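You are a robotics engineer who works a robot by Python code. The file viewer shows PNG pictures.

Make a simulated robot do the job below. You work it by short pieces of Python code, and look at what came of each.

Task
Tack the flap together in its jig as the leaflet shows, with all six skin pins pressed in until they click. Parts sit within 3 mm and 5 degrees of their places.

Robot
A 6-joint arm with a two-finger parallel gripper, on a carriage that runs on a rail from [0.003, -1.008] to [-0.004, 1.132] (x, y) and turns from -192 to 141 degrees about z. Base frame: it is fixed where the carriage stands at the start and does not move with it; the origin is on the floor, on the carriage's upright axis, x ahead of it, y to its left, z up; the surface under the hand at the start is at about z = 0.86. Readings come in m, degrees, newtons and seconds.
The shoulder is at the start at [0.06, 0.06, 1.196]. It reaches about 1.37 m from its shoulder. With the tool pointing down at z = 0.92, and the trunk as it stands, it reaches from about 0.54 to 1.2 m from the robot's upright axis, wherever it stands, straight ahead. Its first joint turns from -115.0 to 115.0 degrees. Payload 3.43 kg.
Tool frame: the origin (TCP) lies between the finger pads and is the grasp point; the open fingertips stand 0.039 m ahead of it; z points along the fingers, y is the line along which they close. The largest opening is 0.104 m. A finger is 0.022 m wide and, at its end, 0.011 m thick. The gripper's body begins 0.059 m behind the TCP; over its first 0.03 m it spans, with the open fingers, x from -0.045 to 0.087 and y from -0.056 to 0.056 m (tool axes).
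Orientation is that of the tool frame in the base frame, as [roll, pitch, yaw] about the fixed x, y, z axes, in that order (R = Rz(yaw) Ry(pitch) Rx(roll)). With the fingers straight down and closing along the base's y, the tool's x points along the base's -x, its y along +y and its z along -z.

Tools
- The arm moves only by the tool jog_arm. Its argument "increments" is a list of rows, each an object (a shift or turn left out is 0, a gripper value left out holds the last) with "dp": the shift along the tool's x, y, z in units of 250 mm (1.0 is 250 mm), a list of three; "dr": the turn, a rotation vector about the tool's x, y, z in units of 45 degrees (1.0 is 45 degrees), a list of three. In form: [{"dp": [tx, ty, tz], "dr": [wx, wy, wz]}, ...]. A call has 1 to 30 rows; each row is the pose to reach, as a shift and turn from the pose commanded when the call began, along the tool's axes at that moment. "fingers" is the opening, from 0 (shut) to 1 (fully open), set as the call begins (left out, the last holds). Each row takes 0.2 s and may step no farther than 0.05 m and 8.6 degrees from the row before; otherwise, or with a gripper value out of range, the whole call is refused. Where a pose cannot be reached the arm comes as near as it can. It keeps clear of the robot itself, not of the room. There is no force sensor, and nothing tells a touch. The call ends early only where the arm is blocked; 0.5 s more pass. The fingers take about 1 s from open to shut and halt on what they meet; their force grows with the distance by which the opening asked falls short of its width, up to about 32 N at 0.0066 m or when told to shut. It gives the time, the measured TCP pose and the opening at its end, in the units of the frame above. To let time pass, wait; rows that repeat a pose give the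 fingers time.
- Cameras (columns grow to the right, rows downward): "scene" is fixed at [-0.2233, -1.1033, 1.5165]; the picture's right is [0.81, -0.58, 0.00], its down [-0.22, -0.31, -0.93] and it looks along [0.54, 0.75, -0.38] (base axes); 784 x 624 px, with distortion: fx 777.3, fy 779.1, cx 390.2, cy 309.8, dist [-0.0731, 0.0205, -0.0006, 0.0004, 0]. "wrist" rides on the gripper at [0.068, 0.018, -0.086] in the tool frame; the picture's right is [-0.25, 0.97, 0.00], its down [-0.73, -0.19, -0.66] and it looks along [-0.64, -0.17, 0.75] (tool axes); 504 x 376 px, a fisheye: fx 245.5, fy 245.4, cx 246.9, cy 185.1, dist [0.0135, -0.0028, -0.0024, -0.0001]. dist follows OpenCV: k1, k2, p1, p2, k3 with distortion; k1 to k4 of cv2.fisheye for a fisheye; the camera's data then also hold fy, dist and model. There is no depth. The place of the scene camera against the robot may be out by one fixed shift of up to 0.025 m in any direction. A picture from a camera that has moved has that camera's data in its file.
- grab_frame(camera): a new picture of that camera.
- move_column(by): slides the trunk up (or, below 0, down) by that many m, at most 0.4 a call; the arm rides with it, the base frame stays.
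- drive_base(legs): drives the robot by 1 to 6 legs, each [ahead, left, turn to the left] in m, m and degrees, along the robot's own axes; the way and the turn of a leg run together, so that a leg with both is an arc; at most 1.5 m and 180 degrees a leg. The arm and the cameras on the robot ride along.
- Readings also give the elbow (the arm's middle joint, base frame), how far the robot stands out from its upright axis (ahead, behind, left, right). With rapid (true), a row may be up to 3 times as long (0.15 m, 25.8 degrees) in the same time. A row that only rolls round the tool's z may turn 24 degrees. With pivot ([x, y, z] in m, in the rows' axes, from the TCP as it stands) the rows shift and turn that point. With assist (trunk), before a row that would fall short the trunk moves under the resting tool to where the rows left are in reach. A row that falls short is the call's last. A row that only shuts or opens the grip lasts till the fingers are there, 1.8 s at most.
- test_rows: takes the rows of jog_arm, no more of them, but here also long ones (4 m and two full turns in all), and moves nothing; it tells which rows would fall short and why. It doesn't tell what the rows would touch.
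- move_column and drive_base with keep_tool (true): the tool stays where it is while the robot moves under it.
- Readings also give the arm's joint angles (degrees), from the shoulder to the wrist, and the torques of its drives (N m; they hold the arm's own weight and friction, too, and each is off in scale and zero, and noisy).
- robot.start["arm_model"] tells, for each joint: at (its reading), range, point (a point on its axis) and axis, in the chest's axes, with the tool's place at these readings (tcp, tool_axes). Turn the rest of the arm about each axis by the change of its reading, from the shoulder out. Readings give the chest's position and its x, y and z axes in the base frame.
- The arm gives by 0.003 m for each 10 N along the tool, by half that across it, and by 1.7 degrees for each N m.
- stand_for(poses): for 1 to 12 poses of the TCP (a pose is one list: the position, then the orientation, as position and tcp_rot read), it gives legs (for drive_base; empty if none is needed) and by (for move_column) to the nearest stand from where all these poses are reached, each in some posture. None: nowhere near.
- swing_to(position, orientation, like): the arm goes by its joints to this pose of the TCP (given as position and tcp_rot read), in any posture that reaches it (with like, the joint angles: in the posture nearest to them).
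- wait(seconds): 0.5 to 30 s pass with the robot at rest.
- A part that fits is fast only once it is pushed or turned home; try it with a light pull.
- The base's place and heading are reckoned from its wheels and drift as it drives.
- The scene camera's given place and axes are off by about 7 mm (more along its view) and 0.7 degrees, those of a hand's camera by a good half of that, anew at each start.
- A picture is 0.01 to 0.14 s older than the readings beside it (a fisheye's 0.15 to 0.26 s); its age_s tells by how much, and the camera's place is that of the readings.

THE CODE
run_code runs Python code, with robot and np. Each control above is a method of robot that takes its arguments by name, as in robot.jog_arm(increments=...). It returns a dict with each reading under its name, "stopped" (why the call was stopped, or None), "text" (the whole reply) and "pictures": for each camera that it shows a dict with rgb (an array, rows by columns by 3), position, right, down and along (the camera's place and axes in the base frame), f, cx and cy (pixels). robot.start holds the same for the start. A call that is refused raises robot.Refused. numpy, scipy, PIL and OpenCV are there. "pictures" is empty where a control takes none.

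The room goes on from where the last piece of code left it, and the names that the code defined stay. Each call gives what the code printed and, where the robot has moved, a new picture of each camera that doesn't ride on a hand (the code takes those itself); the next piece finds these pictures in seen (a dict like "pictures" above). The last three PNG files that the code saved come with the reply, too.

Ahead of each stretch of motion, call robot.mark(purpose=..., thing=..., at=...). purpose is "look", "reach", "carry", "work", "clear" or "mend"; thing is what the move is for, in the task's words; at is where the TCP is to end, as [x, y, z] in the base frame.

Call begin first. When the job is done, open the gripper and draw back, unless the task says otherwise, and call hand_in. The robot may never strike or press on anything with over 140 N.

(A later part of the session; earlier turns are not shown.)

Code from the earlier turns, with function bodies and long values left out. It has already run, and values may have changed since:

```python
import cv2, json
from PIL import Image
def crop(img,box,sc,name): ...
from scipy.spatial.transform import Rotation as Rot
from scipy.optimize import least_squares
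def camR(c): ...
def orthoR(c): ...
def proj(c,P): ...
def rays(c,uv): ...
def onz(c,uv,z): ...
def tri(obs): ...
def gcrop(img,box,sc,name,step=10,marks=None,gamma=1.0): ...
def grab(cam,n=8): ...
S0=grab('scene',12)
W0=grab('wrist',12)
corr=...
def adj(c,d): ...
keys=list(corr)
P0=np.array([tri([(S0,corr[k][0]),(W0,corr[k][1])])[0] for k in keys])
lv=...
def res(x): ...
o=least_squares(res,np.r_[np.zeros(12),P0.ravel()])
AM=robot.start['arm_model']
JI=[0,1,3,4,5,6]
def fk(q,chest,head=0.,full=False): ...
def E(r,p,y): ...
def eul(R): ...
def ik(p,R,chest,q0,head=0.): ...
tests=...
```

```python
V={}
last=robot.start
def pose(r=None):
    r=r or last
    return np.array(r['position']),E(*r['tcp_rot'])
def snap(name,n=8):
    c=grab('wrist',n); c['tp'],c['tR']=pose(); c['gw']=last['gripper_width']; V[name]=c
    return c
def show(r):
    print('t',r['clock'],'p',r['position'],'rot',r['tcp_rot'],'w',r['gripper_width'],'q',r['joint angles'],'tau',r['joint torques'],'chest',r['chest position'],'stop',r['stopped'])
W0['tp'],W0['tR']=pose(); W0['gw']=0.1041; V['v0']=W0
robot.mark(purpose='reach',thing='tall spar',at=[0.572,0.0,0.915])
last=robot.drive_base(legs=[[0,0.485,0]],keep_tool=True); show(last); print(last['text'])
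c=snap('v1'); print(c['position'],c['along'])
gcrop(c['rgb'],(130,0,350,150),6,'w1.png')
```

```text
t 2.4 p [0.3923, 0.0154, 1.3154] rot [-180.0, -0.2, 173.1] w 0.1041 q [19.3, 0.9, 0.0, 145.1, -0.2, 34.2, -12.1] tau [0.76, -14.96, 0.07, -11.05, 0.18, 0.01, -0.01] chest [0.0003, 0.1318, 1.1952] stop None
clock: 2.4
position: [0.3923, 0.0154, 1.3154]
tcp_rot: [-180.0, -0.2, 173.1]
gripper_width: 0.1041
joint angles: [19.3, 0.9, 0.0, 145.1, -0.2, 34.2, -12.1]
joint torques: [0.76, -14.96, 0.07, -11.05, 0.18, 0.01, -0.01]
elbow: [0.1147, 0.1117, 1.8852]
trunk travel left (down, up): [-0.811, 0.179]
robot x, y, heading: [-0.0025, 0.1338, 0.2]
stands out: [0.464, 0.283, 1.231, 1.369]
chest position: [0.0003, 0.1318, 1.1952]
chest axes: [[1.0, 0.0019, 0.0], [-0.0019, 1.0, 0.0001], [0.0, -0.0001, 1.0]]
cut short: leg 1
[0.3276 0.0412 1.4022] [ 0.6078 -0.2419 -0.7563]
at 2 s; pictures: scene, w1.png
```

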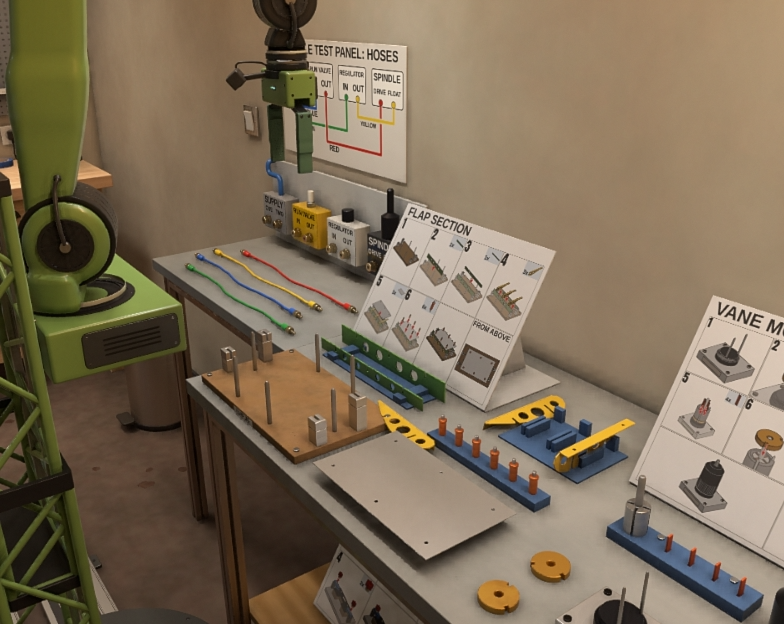

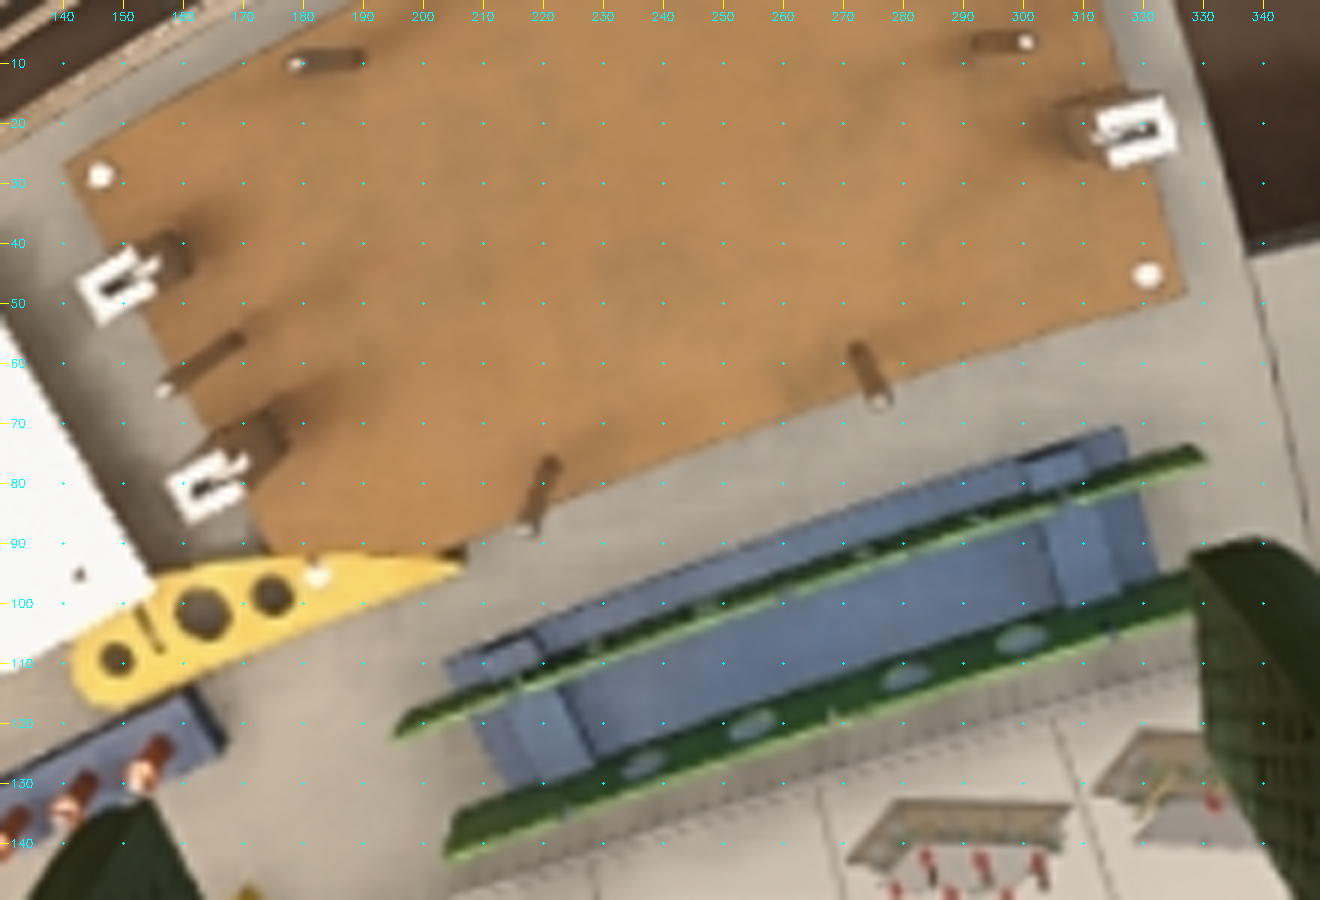

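```python
last=robot.drive_base(legs=[[0,0.411,0]]); print(last['text'])
c=snap('v2'); print(c['position'],c['along'])
gcrop(c['rgb'],(0,0,504,376),2,'w1.png',step=50)
```

```text
clock: 5.3
position: [0.3913, 0.4247, 1.3158]
tcp_rot: [-180.0, -0.2, 173.0]
gripper_width: 0.1041
joint angles: [19.3, 0.9, 0.0, 145.1, -0.2, 34.2, -12.1]
joint torques: [0.28, -15.16, 0.31, -11.13, -0.03, -0.03, 0.05]
elbow: [0.1123, 0.5217, 1.8835]
trunk travel left (down, up): [-0.811, 0.179]
robot x, y, heading: [-0.0012, 0.5397, 0.2]
stands out: [0.464, 0.283, 0.821, 1.78]
chest position: [-0.0018, 0.5413, 1.1957]
chest axes: [[1.0, 0.0004, 0.0], [-0.0004, 1.0, -0.0002], [0.0, 0.0002, 1.0]]
[0.3258 0.4508 1.4027] [ 0.6078 -0.2419 -0.7563]
at 5 s; pictures: scene, w1.png
```

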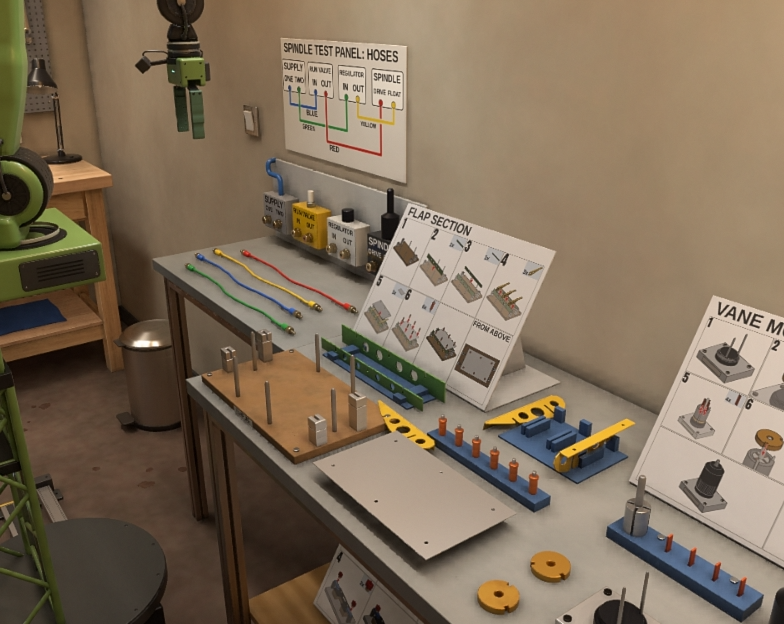

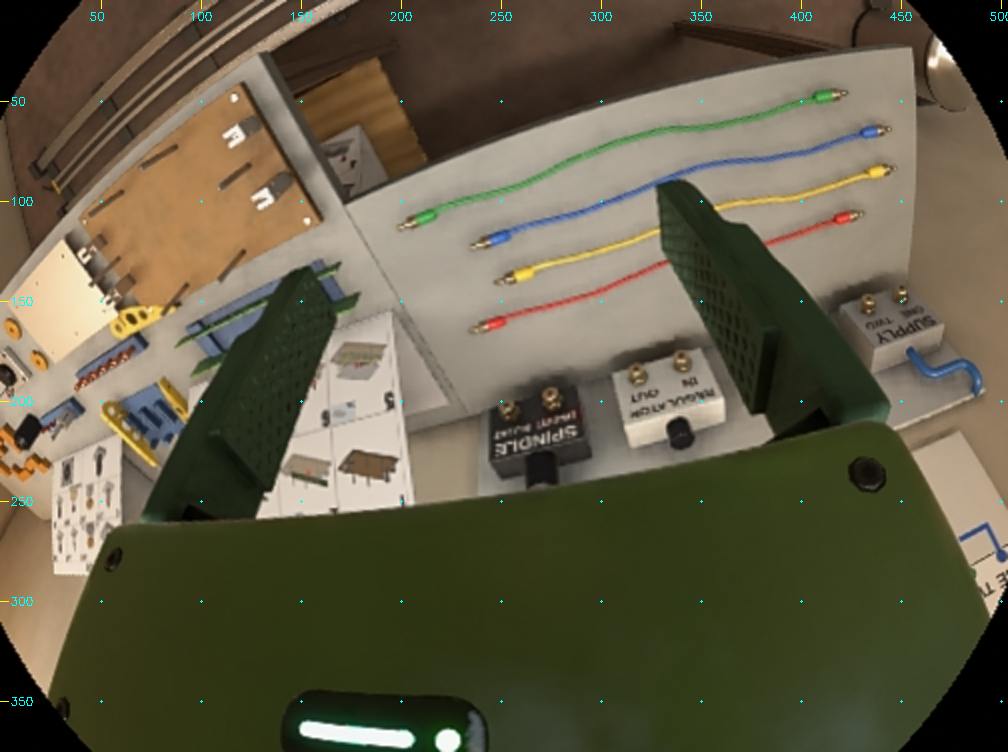

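```python
from scipy.interpolate import PchipInterpolator, CubicSpline
from scipy.spatial.transform import Slerp
# nominal camera mount from the readings
def mount_from(names):
    Rs=[V[n]['tR'].T@orthoR(V[n]) for n in names]; ps=[V[n]['tR'].T@(V[n]['position']-V[n]['tp']) for n in names]
    return np.mean(ps,0),Rot.from_matrix(Rs).mean().as_matrix()
MP,MR=mount_from(list(V)); print(MP,MR.T)
def camat(p,R):
    c=dict(W0); c['position']=np.array(p)+R@MP; c['right'],c['down'],c['along']=(R@MR).T; return c
cmdp,cmdR=pose()
def plan(wps,p0,R0,v=0.2,w=35.,nmin=2,ease=True):
    # smooth path through via poses; v in m/s (mean), w in deg/s
    ps=[np.array(p0)]+[np.array(x[0],float) for x in wps]; Rs=[R0]+[x[1] for x in wps]
    rv=np.array([Rot.from_matrix(R0.T@R).as_rotvec() for R in Rs])
    seg=[max(np.linalg.norm(ps[i+1]-ps[i])/v,np.degrees(Rot.from_matrix(Rs[i].T@Rs[i+1]).magnitude())/w,1e-3) for i in range(len(wps))]
    T=np.r_[0,np.cumsum(seg)]
    if len(wps)>1:
        fp=PchipInterpolator(T,np.array(ps)); fr=PchipInterpolator(T,rv)
    else:
        fp=lambda t:ps[0]+(ps[1]-ps[0])*t/T[-1]; fr=lambda t:rv[1]*t/T[-1]
    n=max(nmin,int(np.ceil(T[-1]/0.2)))
    while True:
        u=np.arange(1,n+1)/n
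        s=(0.45*u+0.55*(3*u**2-2*u**3)) if ease else u
        out=[(fp(t*T[-1]),R0@Rot.from_rotvec(fr(t*T[-1])).as_matrix()) for t in s]
        prev=[(p0,R0)]+out
        if all(np.linalg.norm(b[0]-a[0])<0.049 and np.degrees(Rot.from_matrix(a[1].T@b[1]).magnitude())<8.4 for a,b in zip(prev,out)): return out
        n+=1
def torows(out,p0,R0):
    return [{'dp':(R0.T@(p-p0)/0.25).tolist(),'dr':(Rot.from_matrix(R0.T@R).as_rotvec()/np.radians(45)).tolist()} for p,R in out]
LOG=[]
def go(wps,fingers=None,v=0.2,w=35.,hold=0,ref='cmd',nmin=2,test=False,ease=True,quiet=False):
    global last,cmdp,cmdR
    if ref=='meas': cmdp,cmdR=pose()
    out=plan(wps,cmdp,cmdR,v,w,nmin,ease); out+= [out[-1]]*hold
    if test:
        print(len(out),robot.test_rows(increments=torows(out,cmdp,cmdR)[:30])['text']); return out
    while out:
        ch,out=out[:30],out[30:]
        kw={} if fingers is None else {'fingers':fingers}
        last=robot.jog_arm(increments=torows(ch,cmdp,cmdR),**kw); fingers=None
        cmdp,cmdR=ch[-1]
        LOG.append((cmdp,cmdR,last))
        if last['stopped'] or 'short' in last['text']: print('!!',last['text']); break
    p,R=pose()
    if not quiet:
        show(last); print('   err mm',np.round((p-cmdp)*1000,1),'deg',np.round(np.degrees(Rot.from_matrix(R@cmdR.T).as_rotvec()),2))
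    return last
M={k:p for k,p in zip(keys,o.x[12:].reshape(-1,3))}
M['postSL']=np.array([0.313,0.159,0.907]); M['tallL']=np.array([0.572,0.163,0.891])
def preview(p,R,pts,name=None):
    c=camat(p,R); im=V['v2']['rgb'].copy(); im=cv2.resize(im,None,fx=1.5,fy=1.5)//2
    for k in pts:
        u=proj(c,M[k])[0]*1.5
        if abs(u).max()<2000:
            cv2.circle(im,tuple(int(x) for x in u),3,(255,255,0),-1); cv2.putText(im,k,(int(u[0])+4,int(u[1])),0,0.45,(255,255,255),1)
    return im
pts=['postSL','postTL','postSR','postTR','shortL','shortR','tallL','tallR','ribA_h2','ribB_h2','rodLt','sk1','pin1','leafc']
ims=[preview(p,E(180,0,y),pts) for p,y in[((0.33,0.14,1.05),160),((0.36,0.12,1.05),135),((0.36,-0.10,1.03),125),((0.52,0.1,1.05),110)]]
Image.fromarray(np.vstack([np.hstack(ims[:2]),np.hstack(ims[2:])])).save('pv.png')
```

```text
[ 0.0679  0.0179 -0.0866] [[-0.2529  0.9675  0.001 ]
 [-0.7298 -0.19   -0.6567]
 [-0.6352 -0.1668  0.7541]]
at 5 s; pictures: pv.png
```

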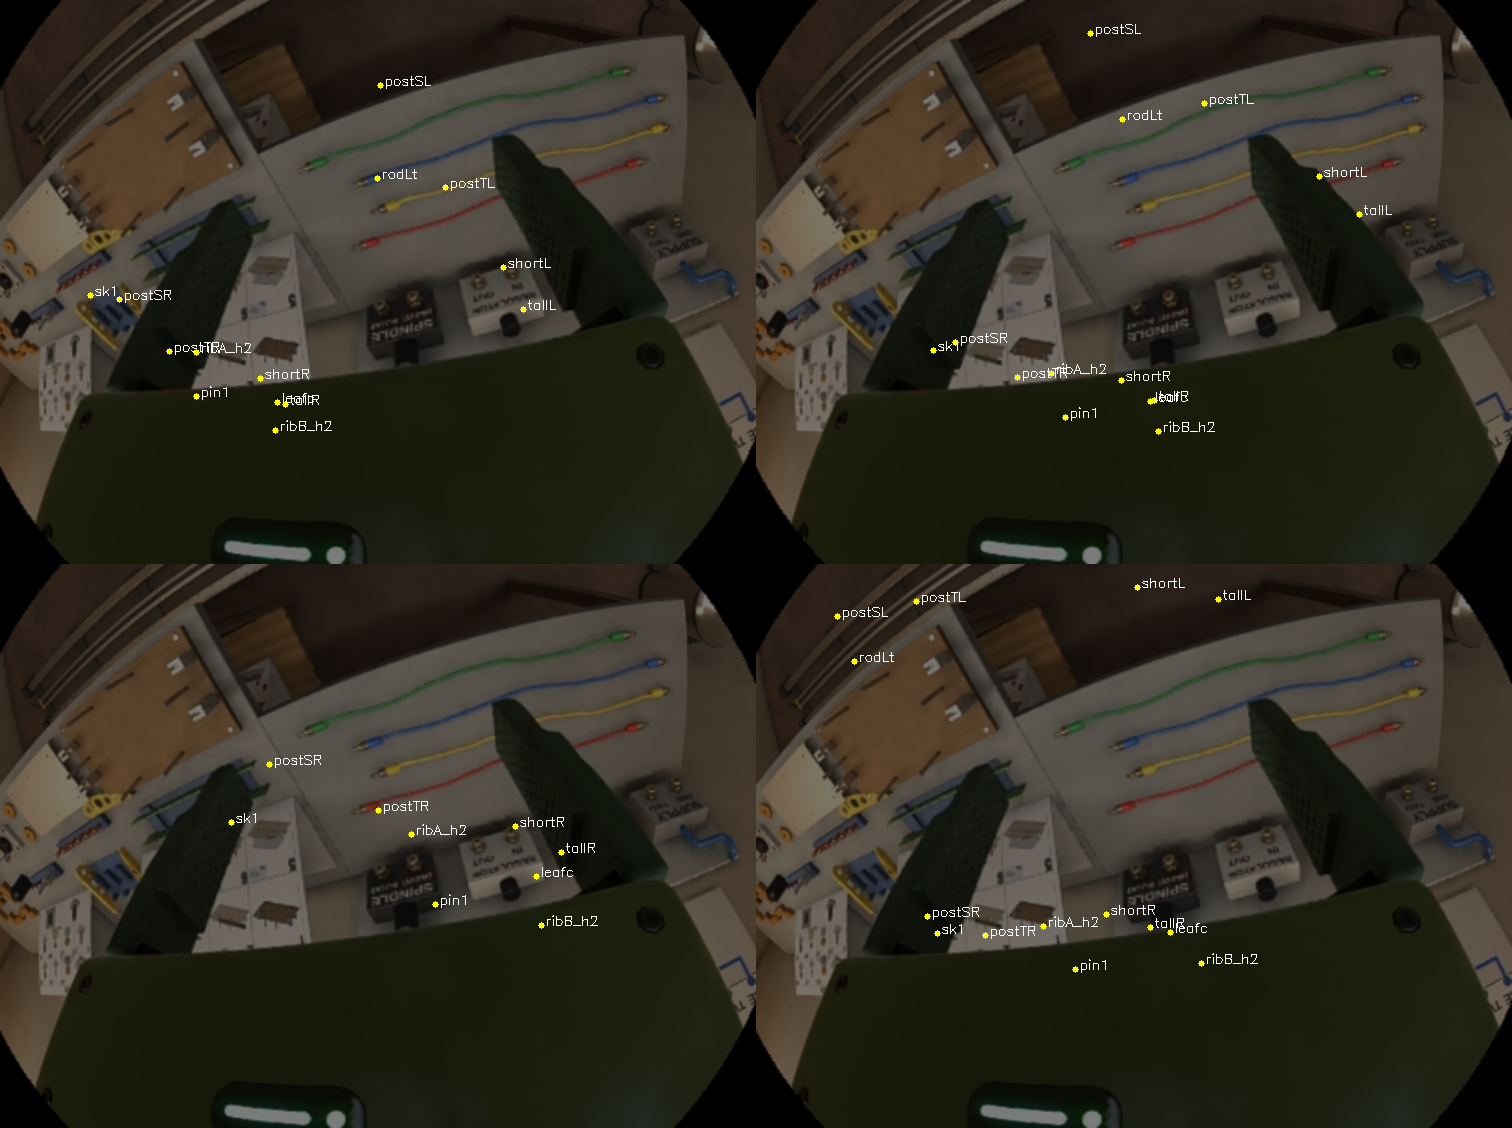

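```python
robot.mark(purpose='look',thing='jig posts',at=[0.345,0.135,1.02])
go([((0.42,0.21,1.20),E(180,0,165))],test=True)
go([((0.42,0.21,1.20),E(180,0,165))],v=0.22); snap('v3')
go([((0.345,0.135,1.02),E(180,0,150))],v=0.2); snap('v4')
gcrop(V['v3']['rgb'],(0,0,504,280),3,'w1.png',step=50)
gcrop(V['v4']['rgb'],(0,0,504,280),3,'w2.png',step=50)
```

```text
7 would fall short: row 1, 2, 3, 4, 5, 6, 7 (row 1: the arm would meet the robot's body; short by 0.009 m and 0.0 degrees; no clear posture reaches the last pose from here; with assist the robot looks for a place from which the rows are in reach)
!! clock: 6.0
position: [0.3926, 0.4126, 1.3065]
tcp_rot: [-179.9, -0.3, 172.5]
gripper_width: 0.1041
joint angles: [21.1, 2.0, 0.0, 145.2, -0.2, 33.1, -13.4]
joint torques: [0.22, -17.21, 0.31, -10.24, -0.05, 0.05, 0.01]
elbow: [0.1264, 0.5187, 1.8864]
out of reach, approached as far as the arm can: row 1 (row 1: the arm would meet the robot's body; short by 0.009 m and 0.0 degrees)
joints allow a turn about the tool's z of: [180.0, -160.0]
trunk travel left (down, up): [-0.811, 0.179]
robot x, y, heading: [-0.0012, 0.5402, 0.2]
stands out: [0.467, 0.282, 0.821, 1.78]
chest position: [-0.0015, 0.5414, 1.1957]
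chest axes: [[1.0, 0.0004, -0.0003], [-0.0004, 1.0, 0.0002], [0.0003, -0.0002, 1.0]]
t 6.0 p [0.3926, 0.4126, 1.3065] rot [-179.9, -0.3, 172.5] w 0.1041 q [21.1, 2.0, 0.0, 145.2, -0.2, 33.1, -13.4] tau [0.22, -17.21, 0.31, -10.24, -0.05, 0.05, 0.01] chest [-0.0015, 0.5414, 1.1957] stop None
   err mm [-27.4 202.6 106.5] deg [-0.04  0.31  7.5 ]
!! clock: 6.4
position: [0.3909, 0.4112, 1.3057]
tcp_rot: [-179.9, -0.3, 172.5]
gripper_width: 0.1041
joint angles: [21.3, 2.1, 0.0, 145.3, -0.3, 32.9, -13.5]
joint torques: [0.82, -16.52, 0.29, -10.3, 0.08, -0.07, -0.03]
elbow: [0.1249, 0.5153, 1.8853]
out of reach, approached as far as the arm can: row 1 (row 1: the arm would meet the robot's body; short by 0.023 m and 2.0 degrees)
joints allow a turn about the tool's z of: [180.0, -160.0]
trunk travel left (down, up): [-0.811, 0.179]
robot x, y, heading: [-0.0012, 0.5401, 0.2]
stands out: [0.466, 0.283, 0.821, 1.78]
chest position: [-0.0018, 0.5415, 1.1957]
chest axes: [[1.0, 0.0004, 0.0], [-0.0004, 1.0, 0.0001], [0.0, -0.0001, 1.0]]
t 6.4 p [0.3909, 0.4112, 1.3057] rot [-179.9, -0.3, 172.5] w 0.1041 q [21.3, 2.1, 0.0, 145.3, -0.3, 32.9, -13.5] tau [0.82, -16.52, 0.29, -10.3, 0.08, -0.07, -0.03] chest [-0.0018, 0.5415, 1.1957] stop None
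   err mm [ 45.9 276.2 285.7] deg [ 0.    0.32 22.5 ]
at 6 s; pictures: scene, w1.png, w2.png
```

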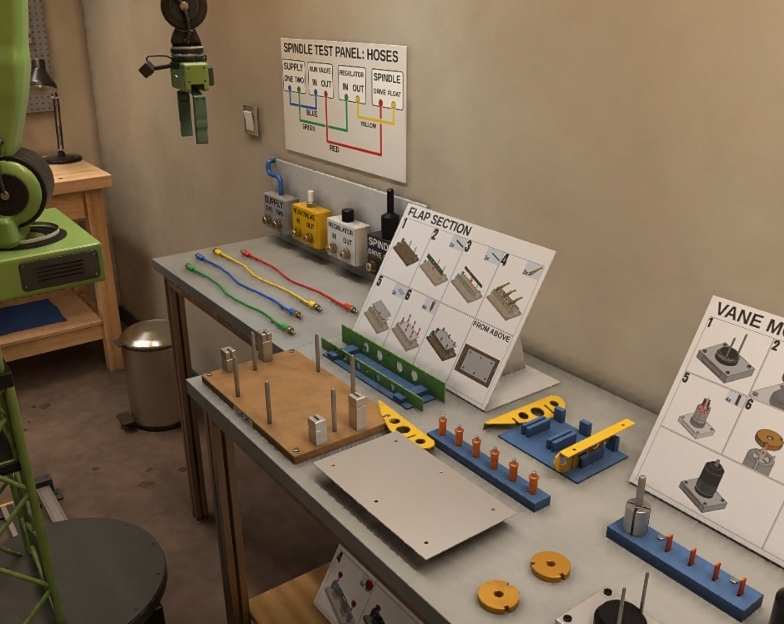

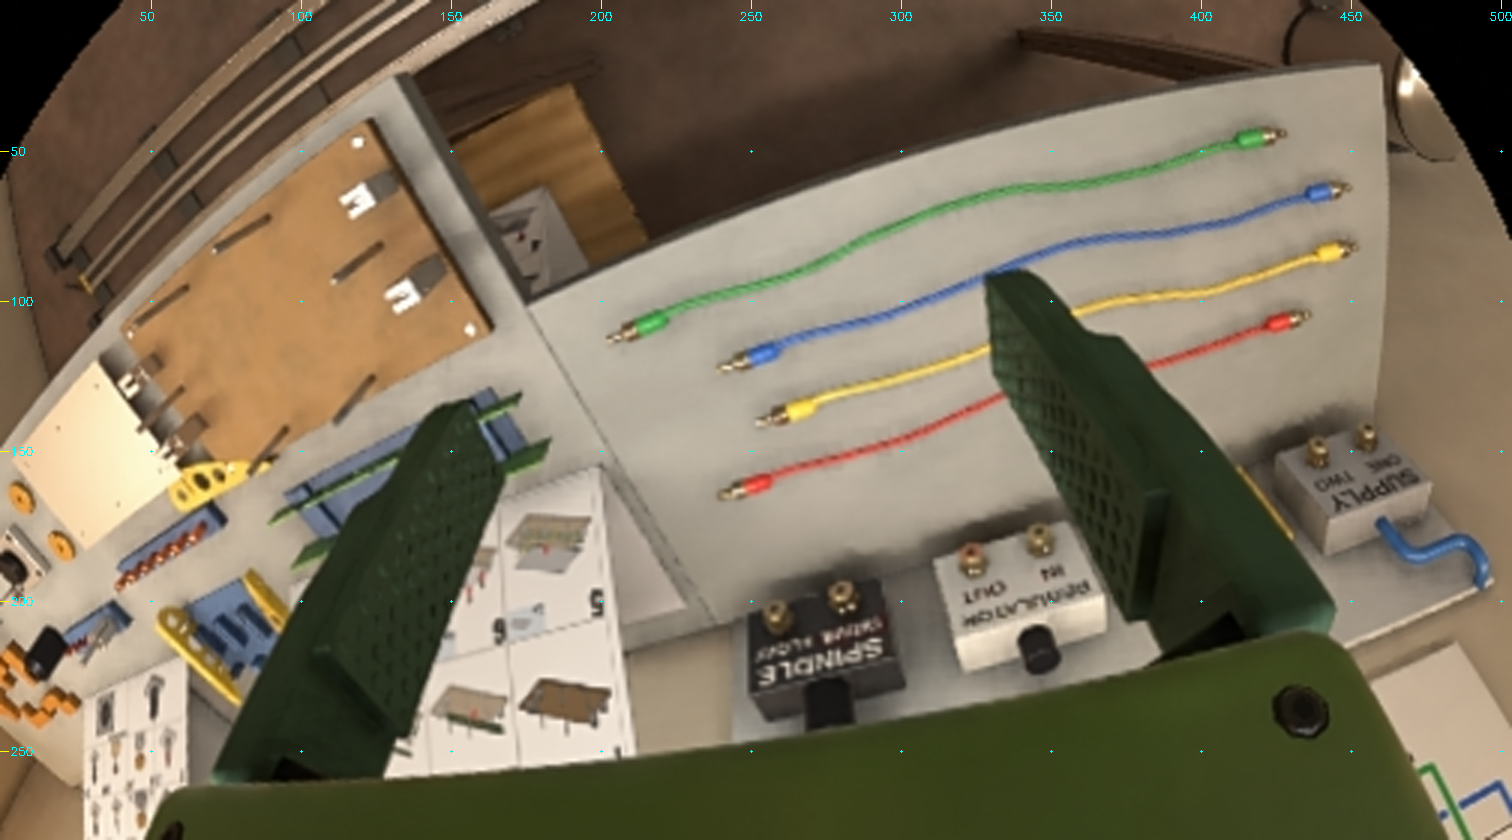

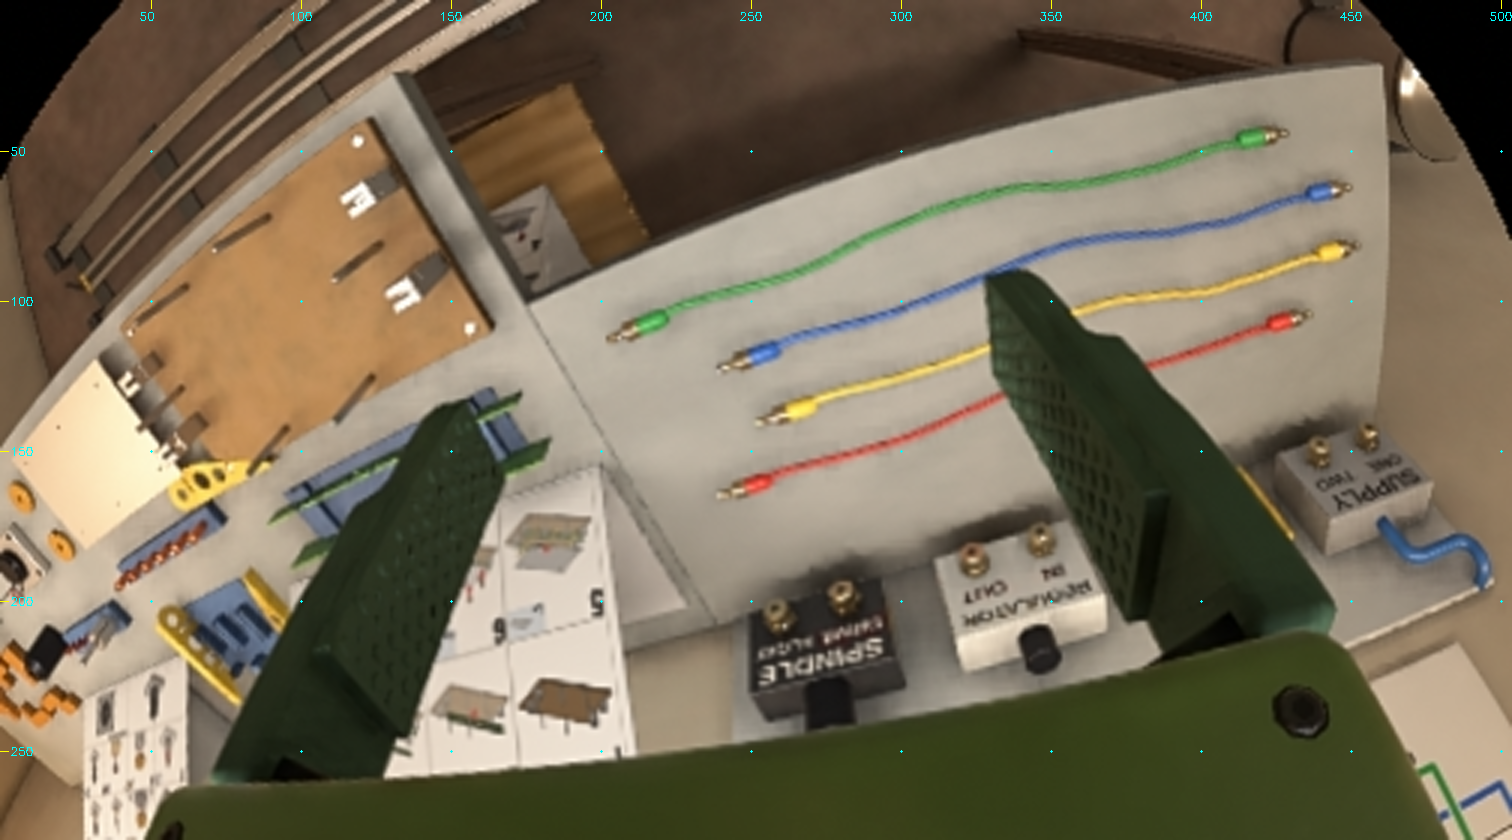

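```python
cmdp,cmdR=pose()
def tr(wps):
    return robot.test_rows(increments=torows(wps,cmdp,cmdR))['text']
ch=np.array(last['chest position'])
for p,y in[((0.45,0.41,1.3),172),((0.5,0.3,1.25),172),((0.55,0.2,1.2),165),((0.42,0.21,1.2),165),((0.345,0.135,1.02),150),((0.572,0,0.95),90),((0.313,0,0.95),90),((0.365,-0.11,1.02),120),((0.62,-0.44,0.92),180)]:
    print(p,ik(np.array(p),E(180,0,y),ch,last['joint angles'])[0],tr([(np.array(p),E(180,0,y))]))
gcrop(grab('scene',3)['rgb'],(0,0,260,624),2,'s.png',step=50)
```

```text
(0.45, 0.41, 1.3) [ 18.6   6.6   0.  140.6  -0.   32.8 -10.5] every row is in reach
(0.5, 0.3, 1.25) [ 28.7  16.4   0.  134.5  -0.   29.  -20.7] would fall short: row 1 (row 1: the arm would meet the robot's body; short by 0.165 m and 0.0 degrees; no clear posture reaches the last pose from here; it does with the tool turned by [-30.0, 4.0, 0.0] degrees about the base axes; with assist the robot looks for a place from which the rows are in reach)
(0.55, 0.2, 1.2) [ 34.8  25.6   0.  126.1  -0.   28.2 -19.8] would fall short: row 1 (row 1: the arm would meet the robot's body; short by 0.285 m and 7.0 degrees; no clear posture reaches the last pose from here; with assist the robot looks for a place from which the rows are in reach)
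(0.42, 0.21, 1.2) [ 42.5  20.2   0.  138.7  -0.   21.1 -27.5] would fall short: row 1 (row 1: the arm would meet the robot's body; short by 0.229 m and 8.0 degrees; no clear posture reaches the last pose from here; with assist the robot looks for a place from which the rows are in reach)
(0.345, 0.135, 1.02) [ 54.8  39.8   0.  143.5   0.1  -3.2 -24.9] would fall short: row 1 (row 1: the arm would meet the robot's body; short by 0.4 m and 23.0 degrees; no clear posture reaches the last pose from here; with assist the robot looks for a place from which the rows are in reach)
(0.572, 0, 0.95) [ 46.5  51.3   0.  111.7  -0.   17.   43.5] would fall short: row 1 (row 1: the arm would meet the robot's body; short by 0.573 m and 83.0 degrees; no clear posture reaches the last pose from here; with assist the robot looks for a place from which the rows are in reach)
(0.313, 0, 0.95) [ 64.8  47.9   0.  131.   -0.2   1.1  25.4] would fall short: row 1 (row 1: the arm would meet the robot's body; short by 0.549 m and 83.0 degrees; no clear posture reaches the last pose from here; it does with the tool turned by [11.0, -11.0, 0.0] degrees about the base axes; with assist the robot looks for a place from which the rows are in reach)
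(0.365, -0.11, 1.02) [ 64.8  44.9   0.  115.2  -0.   19.9  -4.8] would fall short: row 1 (row 1: the arm would meet the robot's body; short by 0.595 m and 52.0 degrees; no clear posture reaches the last pose from here; it does with the tool turned by [7.0, -13.0, 0.0] degrees about the base axes; with assist the robot looks for a place from which the rows are in reach)
(0.62, -0.44, 0.92) [ 60.2  80.3   0.   32.1   0.   67.6 -60.2] would fall short: row 1 (row 1: the arm would meet the robot's body; short by 0.962 m and 7.0 degrees; no clear posture reaches the last pose from here; with assist the robot looks for a place from which the rows are in reach)
at 6 s; pictures: scene, s.png
```

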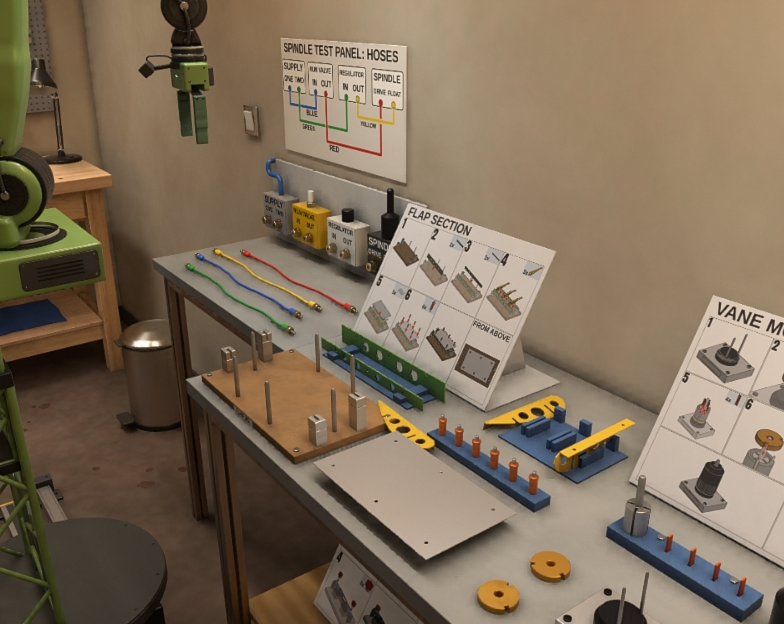

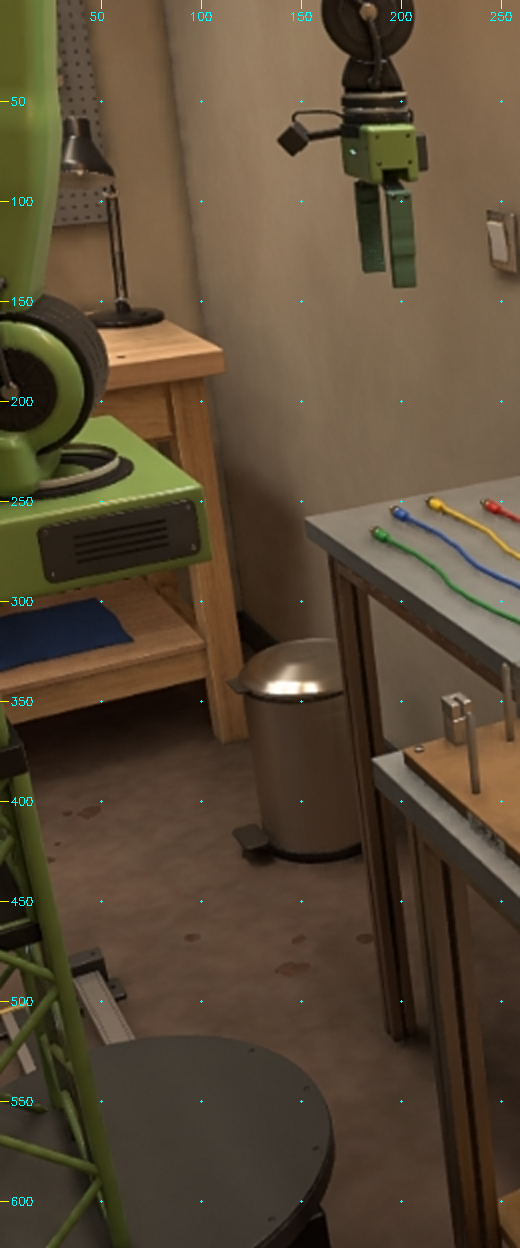

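```python
for j1 in(-30,-50,-70,-90):
    for q in([j1,2,0,145,0,33,-13],[j1,45,0,135,0,0,0],[j1,75,0,50,0,55,0]):
        q0=np.array(last['joint angles']); wps=[fk(q0+(np.array(q)-q0)*t,ch) for t in np.linspace(0.1,1,10)]
        print(q,tr(wps)[:110])
```

```text
[-30, 2, 0, 145, 0, 33, -13] would fall short: row 9, 10 (row 9: the arm would meet the robot's body; short by 0.023 m and 4.0 degrees; no 
[-30, 45, 0, 135, 0, 0, 0] would fall short: row 9, 10 (row 9: the arm would meet the robot's body; short by 0.047 m and 3.0 degrees; no 
[-30, 75, 0, 50, 0, 55, 0] would fall short: row 9, 10 (row 9: the arm would meet the robot's body; short by 0.085 m and 3.0 degrees; no 
[-50, 2, 0, 145, 0, 33, -13] would fall short: row 7, 8, 9, 10 (row 7: the arm would meet the robot's body; short by 0.045 m and 7.0 degree
[-50, 45, 0, 135, 0, 0, 0] would fall short: row 6, 7, 8, 9, 10 (row 6: the arm would meet the robot's body; short by 0.003 m and 0.0 deg
[-50, 75, 0, 50, 0, 55, 0] would fall short: row 6, 7, 8, 9, 10 (row 6: the arm would meet the robot's body; short by 0.004 m and 0.0 deg
[-70, 2, 0, 145, 0, 33, -13] would fall short: row 5, 6, 7, 8, 9, 10 (row 5: the arm would meet the robot's body; short by 0.02 m and 3.0 d
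[-70, 45, 0, 135, 0, 0, 0] would fall short: row 5, 6, 7, 8, 9, 10 (row 5: the arm would meet the robot's body; short by 0.031 m and 3.0 
[-70, 75, 0, 50, 0, 55, 0] would fall short: row 5, 6, 7, 8, 9, 10 (row 5: the arm would meet the robot's body; short by 0.055 m and 3.0 
[-90, 2, 0, 145, 0, 33, -13] would fall short: row 4, 5, 6, 7, 8, 9, 10 (row 4: the arm would meet the robot's body; short by 0.013 m and 2
[-90, 45, 0, 135, 0, 0, 0] would fall short: row 4, 5, 6, 7, 8, 9, 10 (row 4: the arm would meet the robot's body; short by 0.018 m and 2
[-90, 75, 0, 50, 0, 55, 0] would fall short: row 4, 5, 6, 7, 8, 9, 10 (row 4: the arm would meet the robot's body; short by 0.031 m and 2
at 6 s; pictures: scene
```

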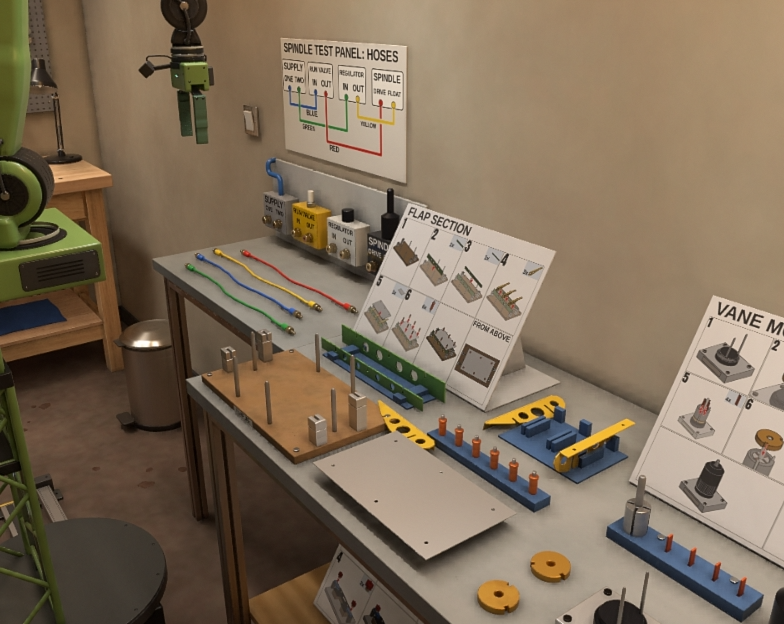

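```python
def go(wps,fingers=None,v=0.2,w=35.,hold=0,ref='cmd',nmin=2,test=False,ease=True,quiet=False):
    global last,cmdp,cmdR
    if ref=='meas': cmdp,cmdR=pose()
    out=plan(wps,cmdp,cmdR,v,w,nmin,ease); out+= [out[-1]]*hold
    sub=out if len(out)<=30 else out[::-1][::int(np.ceil(len(out)/30))][::-1]
    t=robot.test_rows(increments=torows(sub,cmdp,cmdR))['text']
    if test: print(len(out),t); return out
    if not t.startswith('every row'): raise RuntimeError('not moved: '+t)
    while out:
        ch,out=out[:30],out[30:]
        kw={} if fingers is None else {'fingers':fingers}
        last=robot.jog_arm(increments=torows(ch,cmdp,cmdR),**kw); fingers=None
        cmdp,cmdR=ch[-1]
        LOG.append((cmdp,cmdR,last))
        if last['stopped'] or 'short' in last['text']:
            print('!!',last['text']); cmdp,cmdR=pose(); raise RuntimeError('move ended early')
    p,R=pose()
    if not quiet:
        show(last); print('   err mm',np.round((p-cmdp)*1000,1),'deg',np.round(np.degrees(Rot.from_matrix(R@cmdR.T).as_rotvec()),2))
    return last
robot.mark(purpose='reach',thing='tall spar',at=[0.572,0.0,0.915])
last=robot.drive_base(legs=[[0,0,-52]]); print(last['text'])
cmdp,cmdR=pose()
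snap('v5')
gcrop(V['v5']['rgb'],(0,0,504,280),3,'w1.png',step=50)
go([((0.29,0.12,1.17),E(180,0,140)),((0.345,0.12,1.03),E(180,0,155))],test=True);
```

```text
clock: 9.0
position: [0.1395, 0.1531, 1.3072]
tcp_rot: [180.0, -0.2, 120.8]
gripper_width: 0.1041
joint angles: [21.3, 2.1, 0.0, 145.3, -0.1, 32.9, -13.7]
joint torques: [-0.61, -16.64, 0.55, -10.35, -0.01, -0.06, -0.02]
elbow: [0.057, 0.4276, 1.8835]
trunk travel left (down, up): [-0.811, 0.179]
robot x, y, heading: [-0.0014, 0.5435, -51.5]
stands out: [1.483, 0.729, 0.612, 1.205]
chest position: [-0.0019, 0.5414, 1.1957]
chest axes: [[0.6196, -0.7849, 0.0], [0.7849, 0.6196, 0.0001], [-0.0001, -0.0001, 1.0]]
9 every row is in reach
at 9 s; pictures: scene, w1.png
```

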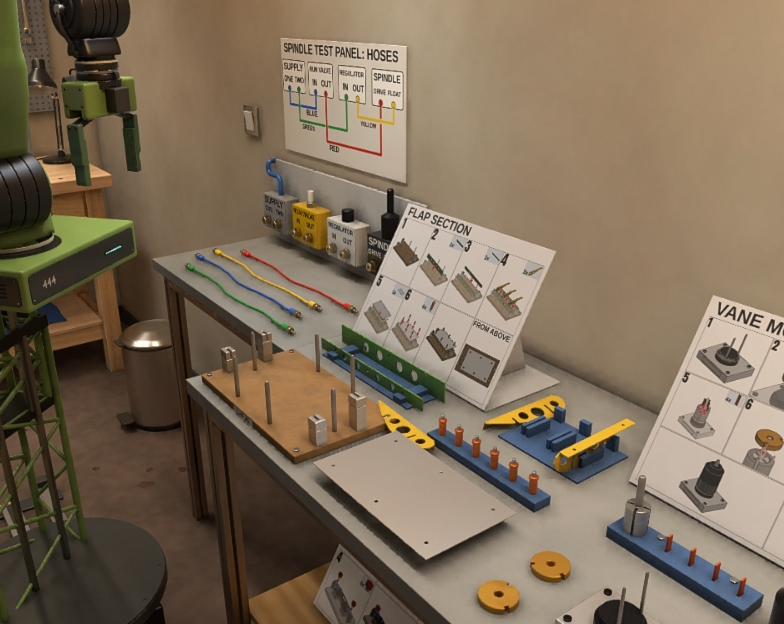

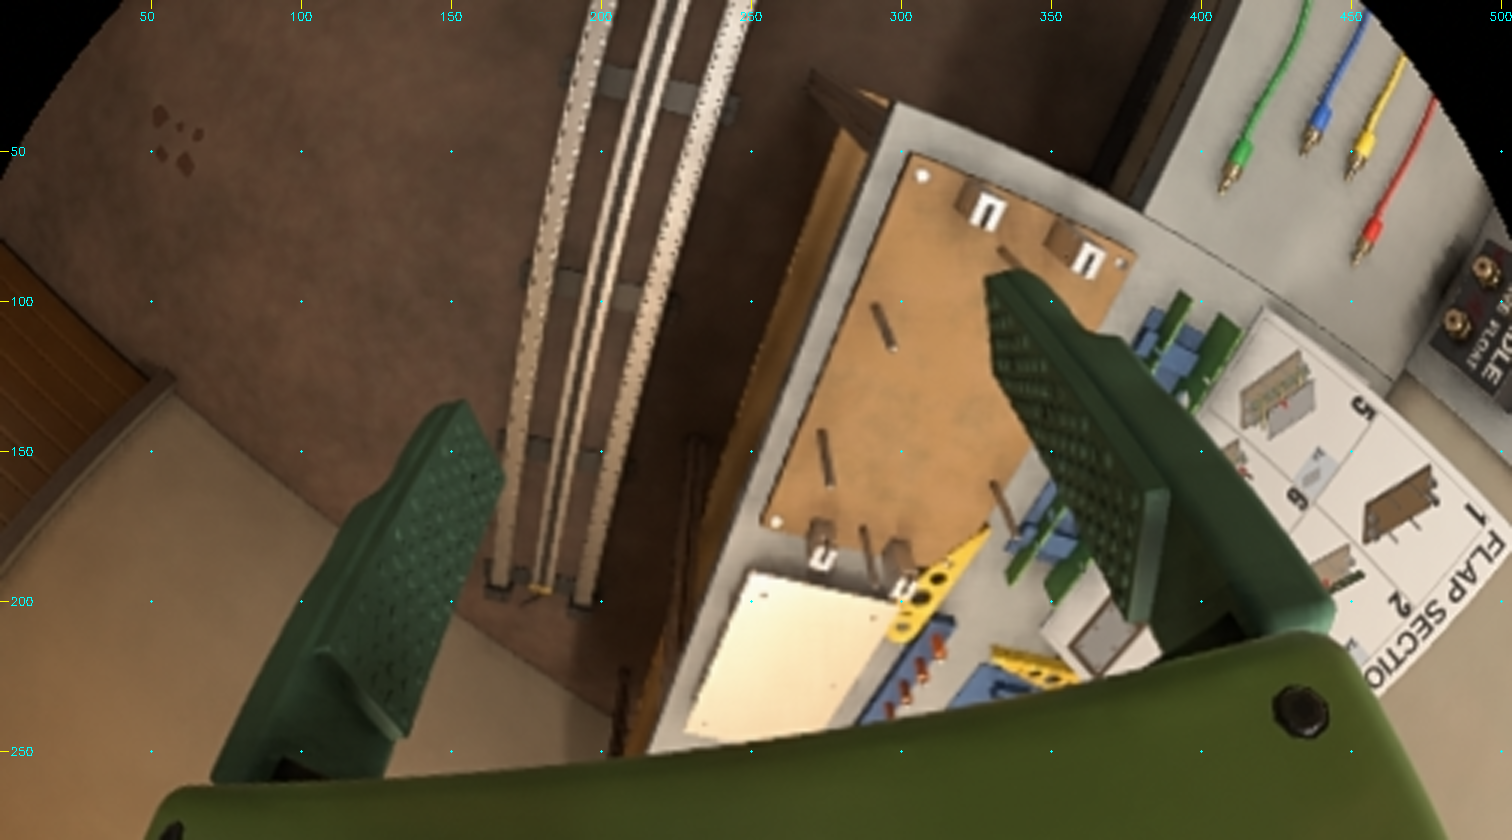

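```python
robot.mark(purpose='look',thing='jig posts',at=[0.345,0.12,1.02])
go([((0.29,0.12,1.17),E(180,0,140))],v=0.22); snap('v6')
go([((0.345,0.12,1.02),E(180,0,155))],v=0.2); snap('v7')
gcrop(V['v6']['rgb'],(0,0,504,280),3,'w1.png',step=50)
gcrop(V['v7']['rgb'],(0,0,504,280),3,'w2.png',step=50)
```

```text
t 10.6 p [0.2911, 0.1203, 1.1698] rot [-179.9, 0.0, 139.8] w 0.1041 q [4.0, 21.7, 0.0, 144.4, -0.5, 13.8, -14.9] tau [0.64, -32.25, 0.52, -5.91, -0.1, 0.0, 0.08] chest [-0.002, 0.5418, 1.1958] stop None
   err mm [ 1.1  0.3 -0.2] deg [-0.08  0.06 -0.2 ]
t 11.9 p [0.3466, 0.1202, 1.0174] rot [180.0, 0.0, 155.0] w 0.1041 q [-1.3, 40.0, 0.0, 144.9, -0.7, -4.8, -24.8] tau [-0.04, -45.5, 0.0, -2.12, 0.56, 0.12, -0.26] chest [-0.0027, 0.5428, 1.195] stop None
   err mm [ 1.6  0.2 -2.6] deg [-0. -0.  0.]
at 12 s; pictures: scene, w1.png, w2.png
```

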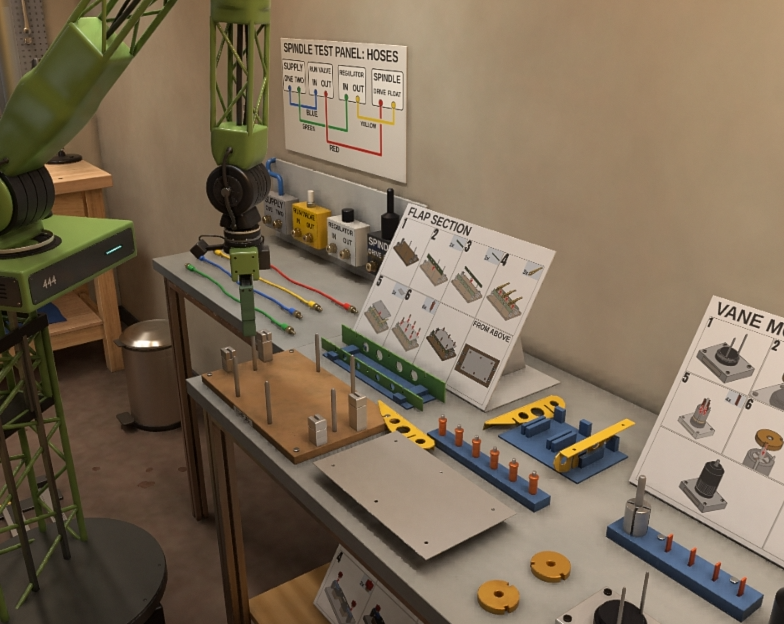

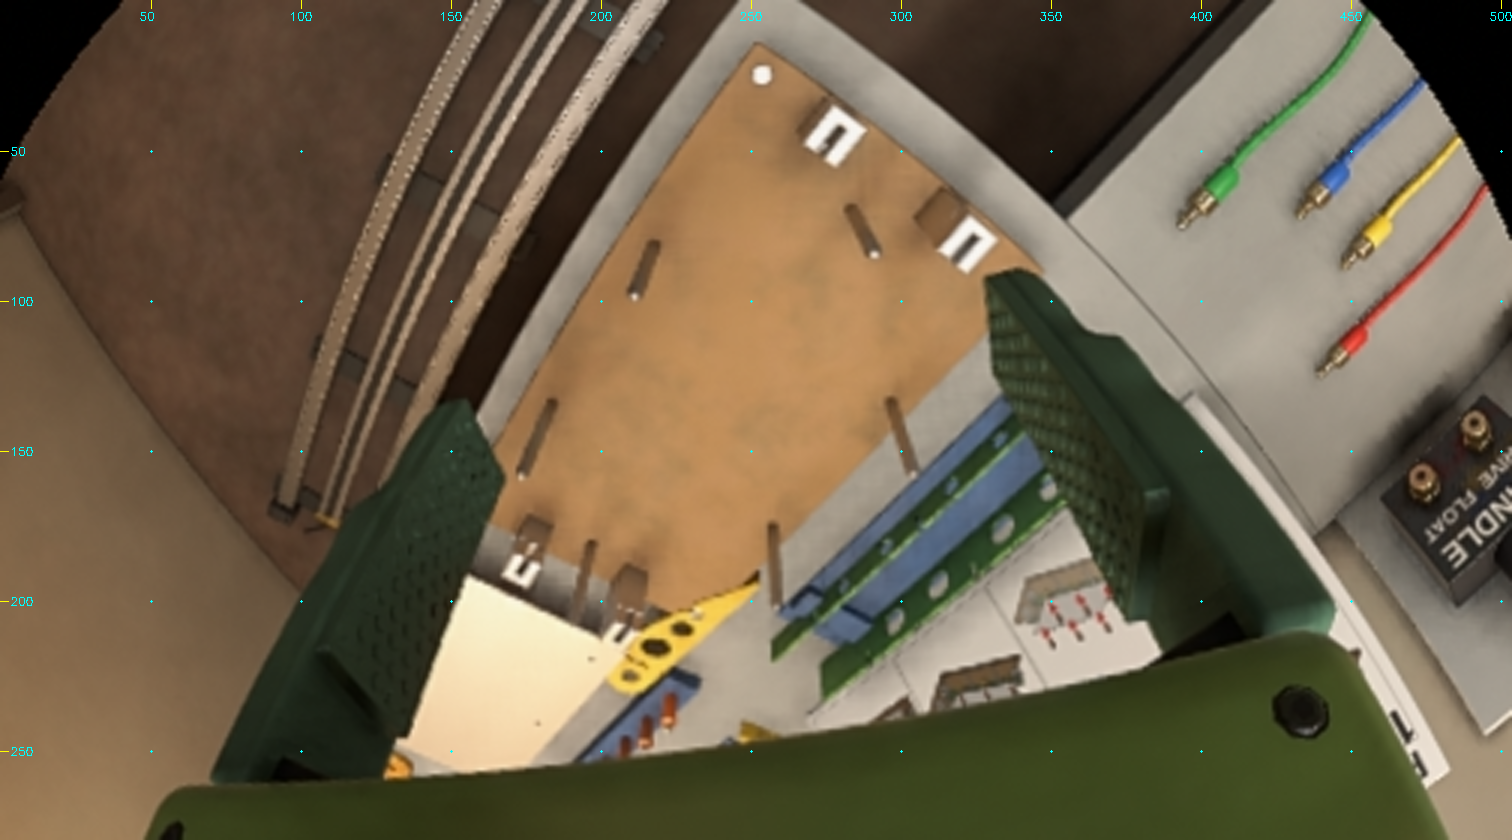

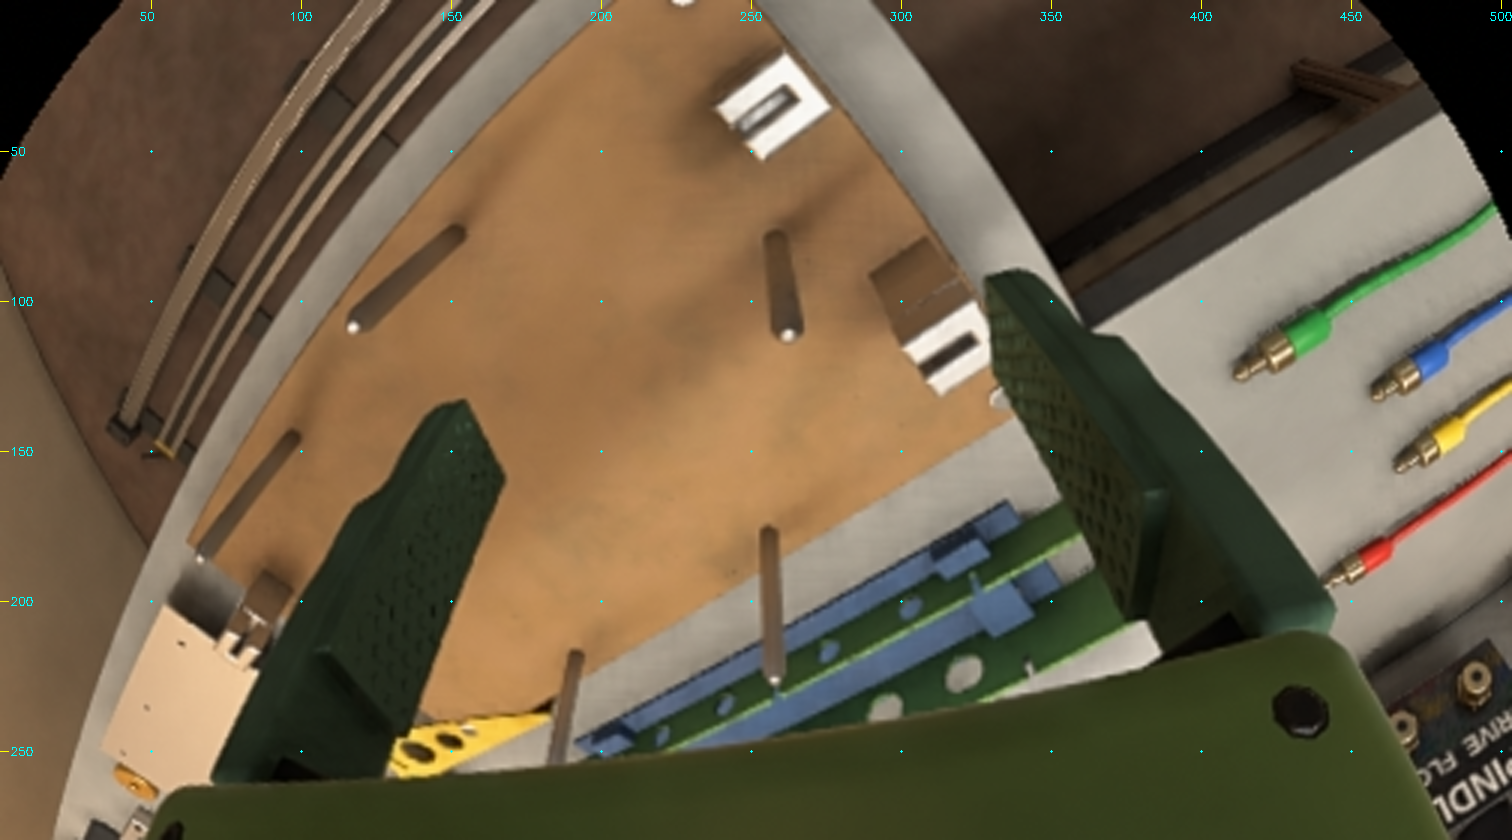

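```python
go([((0.365,-0.12,1.02),E(180,0,125))],v=0.2); snap('v8')
robot.mark(purpose='reach',thing='tall spar',at=[0.572,0.0,0.915])
go([((0.50,-0.06,1.03),E(180,0,100))],v=0.2); snap('v9')
gcrop(V['v8']['rgb'],(0,0,504,280),3,'w1.png',step=50)
gcrop(V['v9']['rgb'],(0,0,504,280),3,'w2.png',step=50)
gcrop(V['v7']['rgb'],(220,0,350,140),8,'w3.png',step=10)
```

```text
t 13.8 p [0.3645, -0.1215, 1.0187] rot [179.9, -0.1, 124.8] w 0.1041 q [10.2, 44.2, 0.0, 118.1, 0.4, 17.8, -7.1] tau [0.76, -56.33, 0.44, -6.7, -0.06, -0.06, 0.01] chest [-0.0022, 0.5423, 1.1949] stop None
   err mm [-0.5 -1.5 -1.3] deg [ 0.14 -0.02 -0.2 ]
t 15.1 p [0.4996, -0.0596, 1.0303] rot [-179.8, 0.0, 100.2] w 0.1041 q [-1.7, 44.4, 0.0, 114.5, -0.6, 21.2, 30.4] tau [-0.33, -56.44, 0.59, -7.55, -0.14, -0.07, 0.13] chest [-0.0025, 0.5424, 1.1949] stop None
   err mm [-0.4  0.4  0.3] deg [-0.04  0.2   0.2 ]
at 15 s; pictures: scene, w1.png, w2.png, w3.png
```

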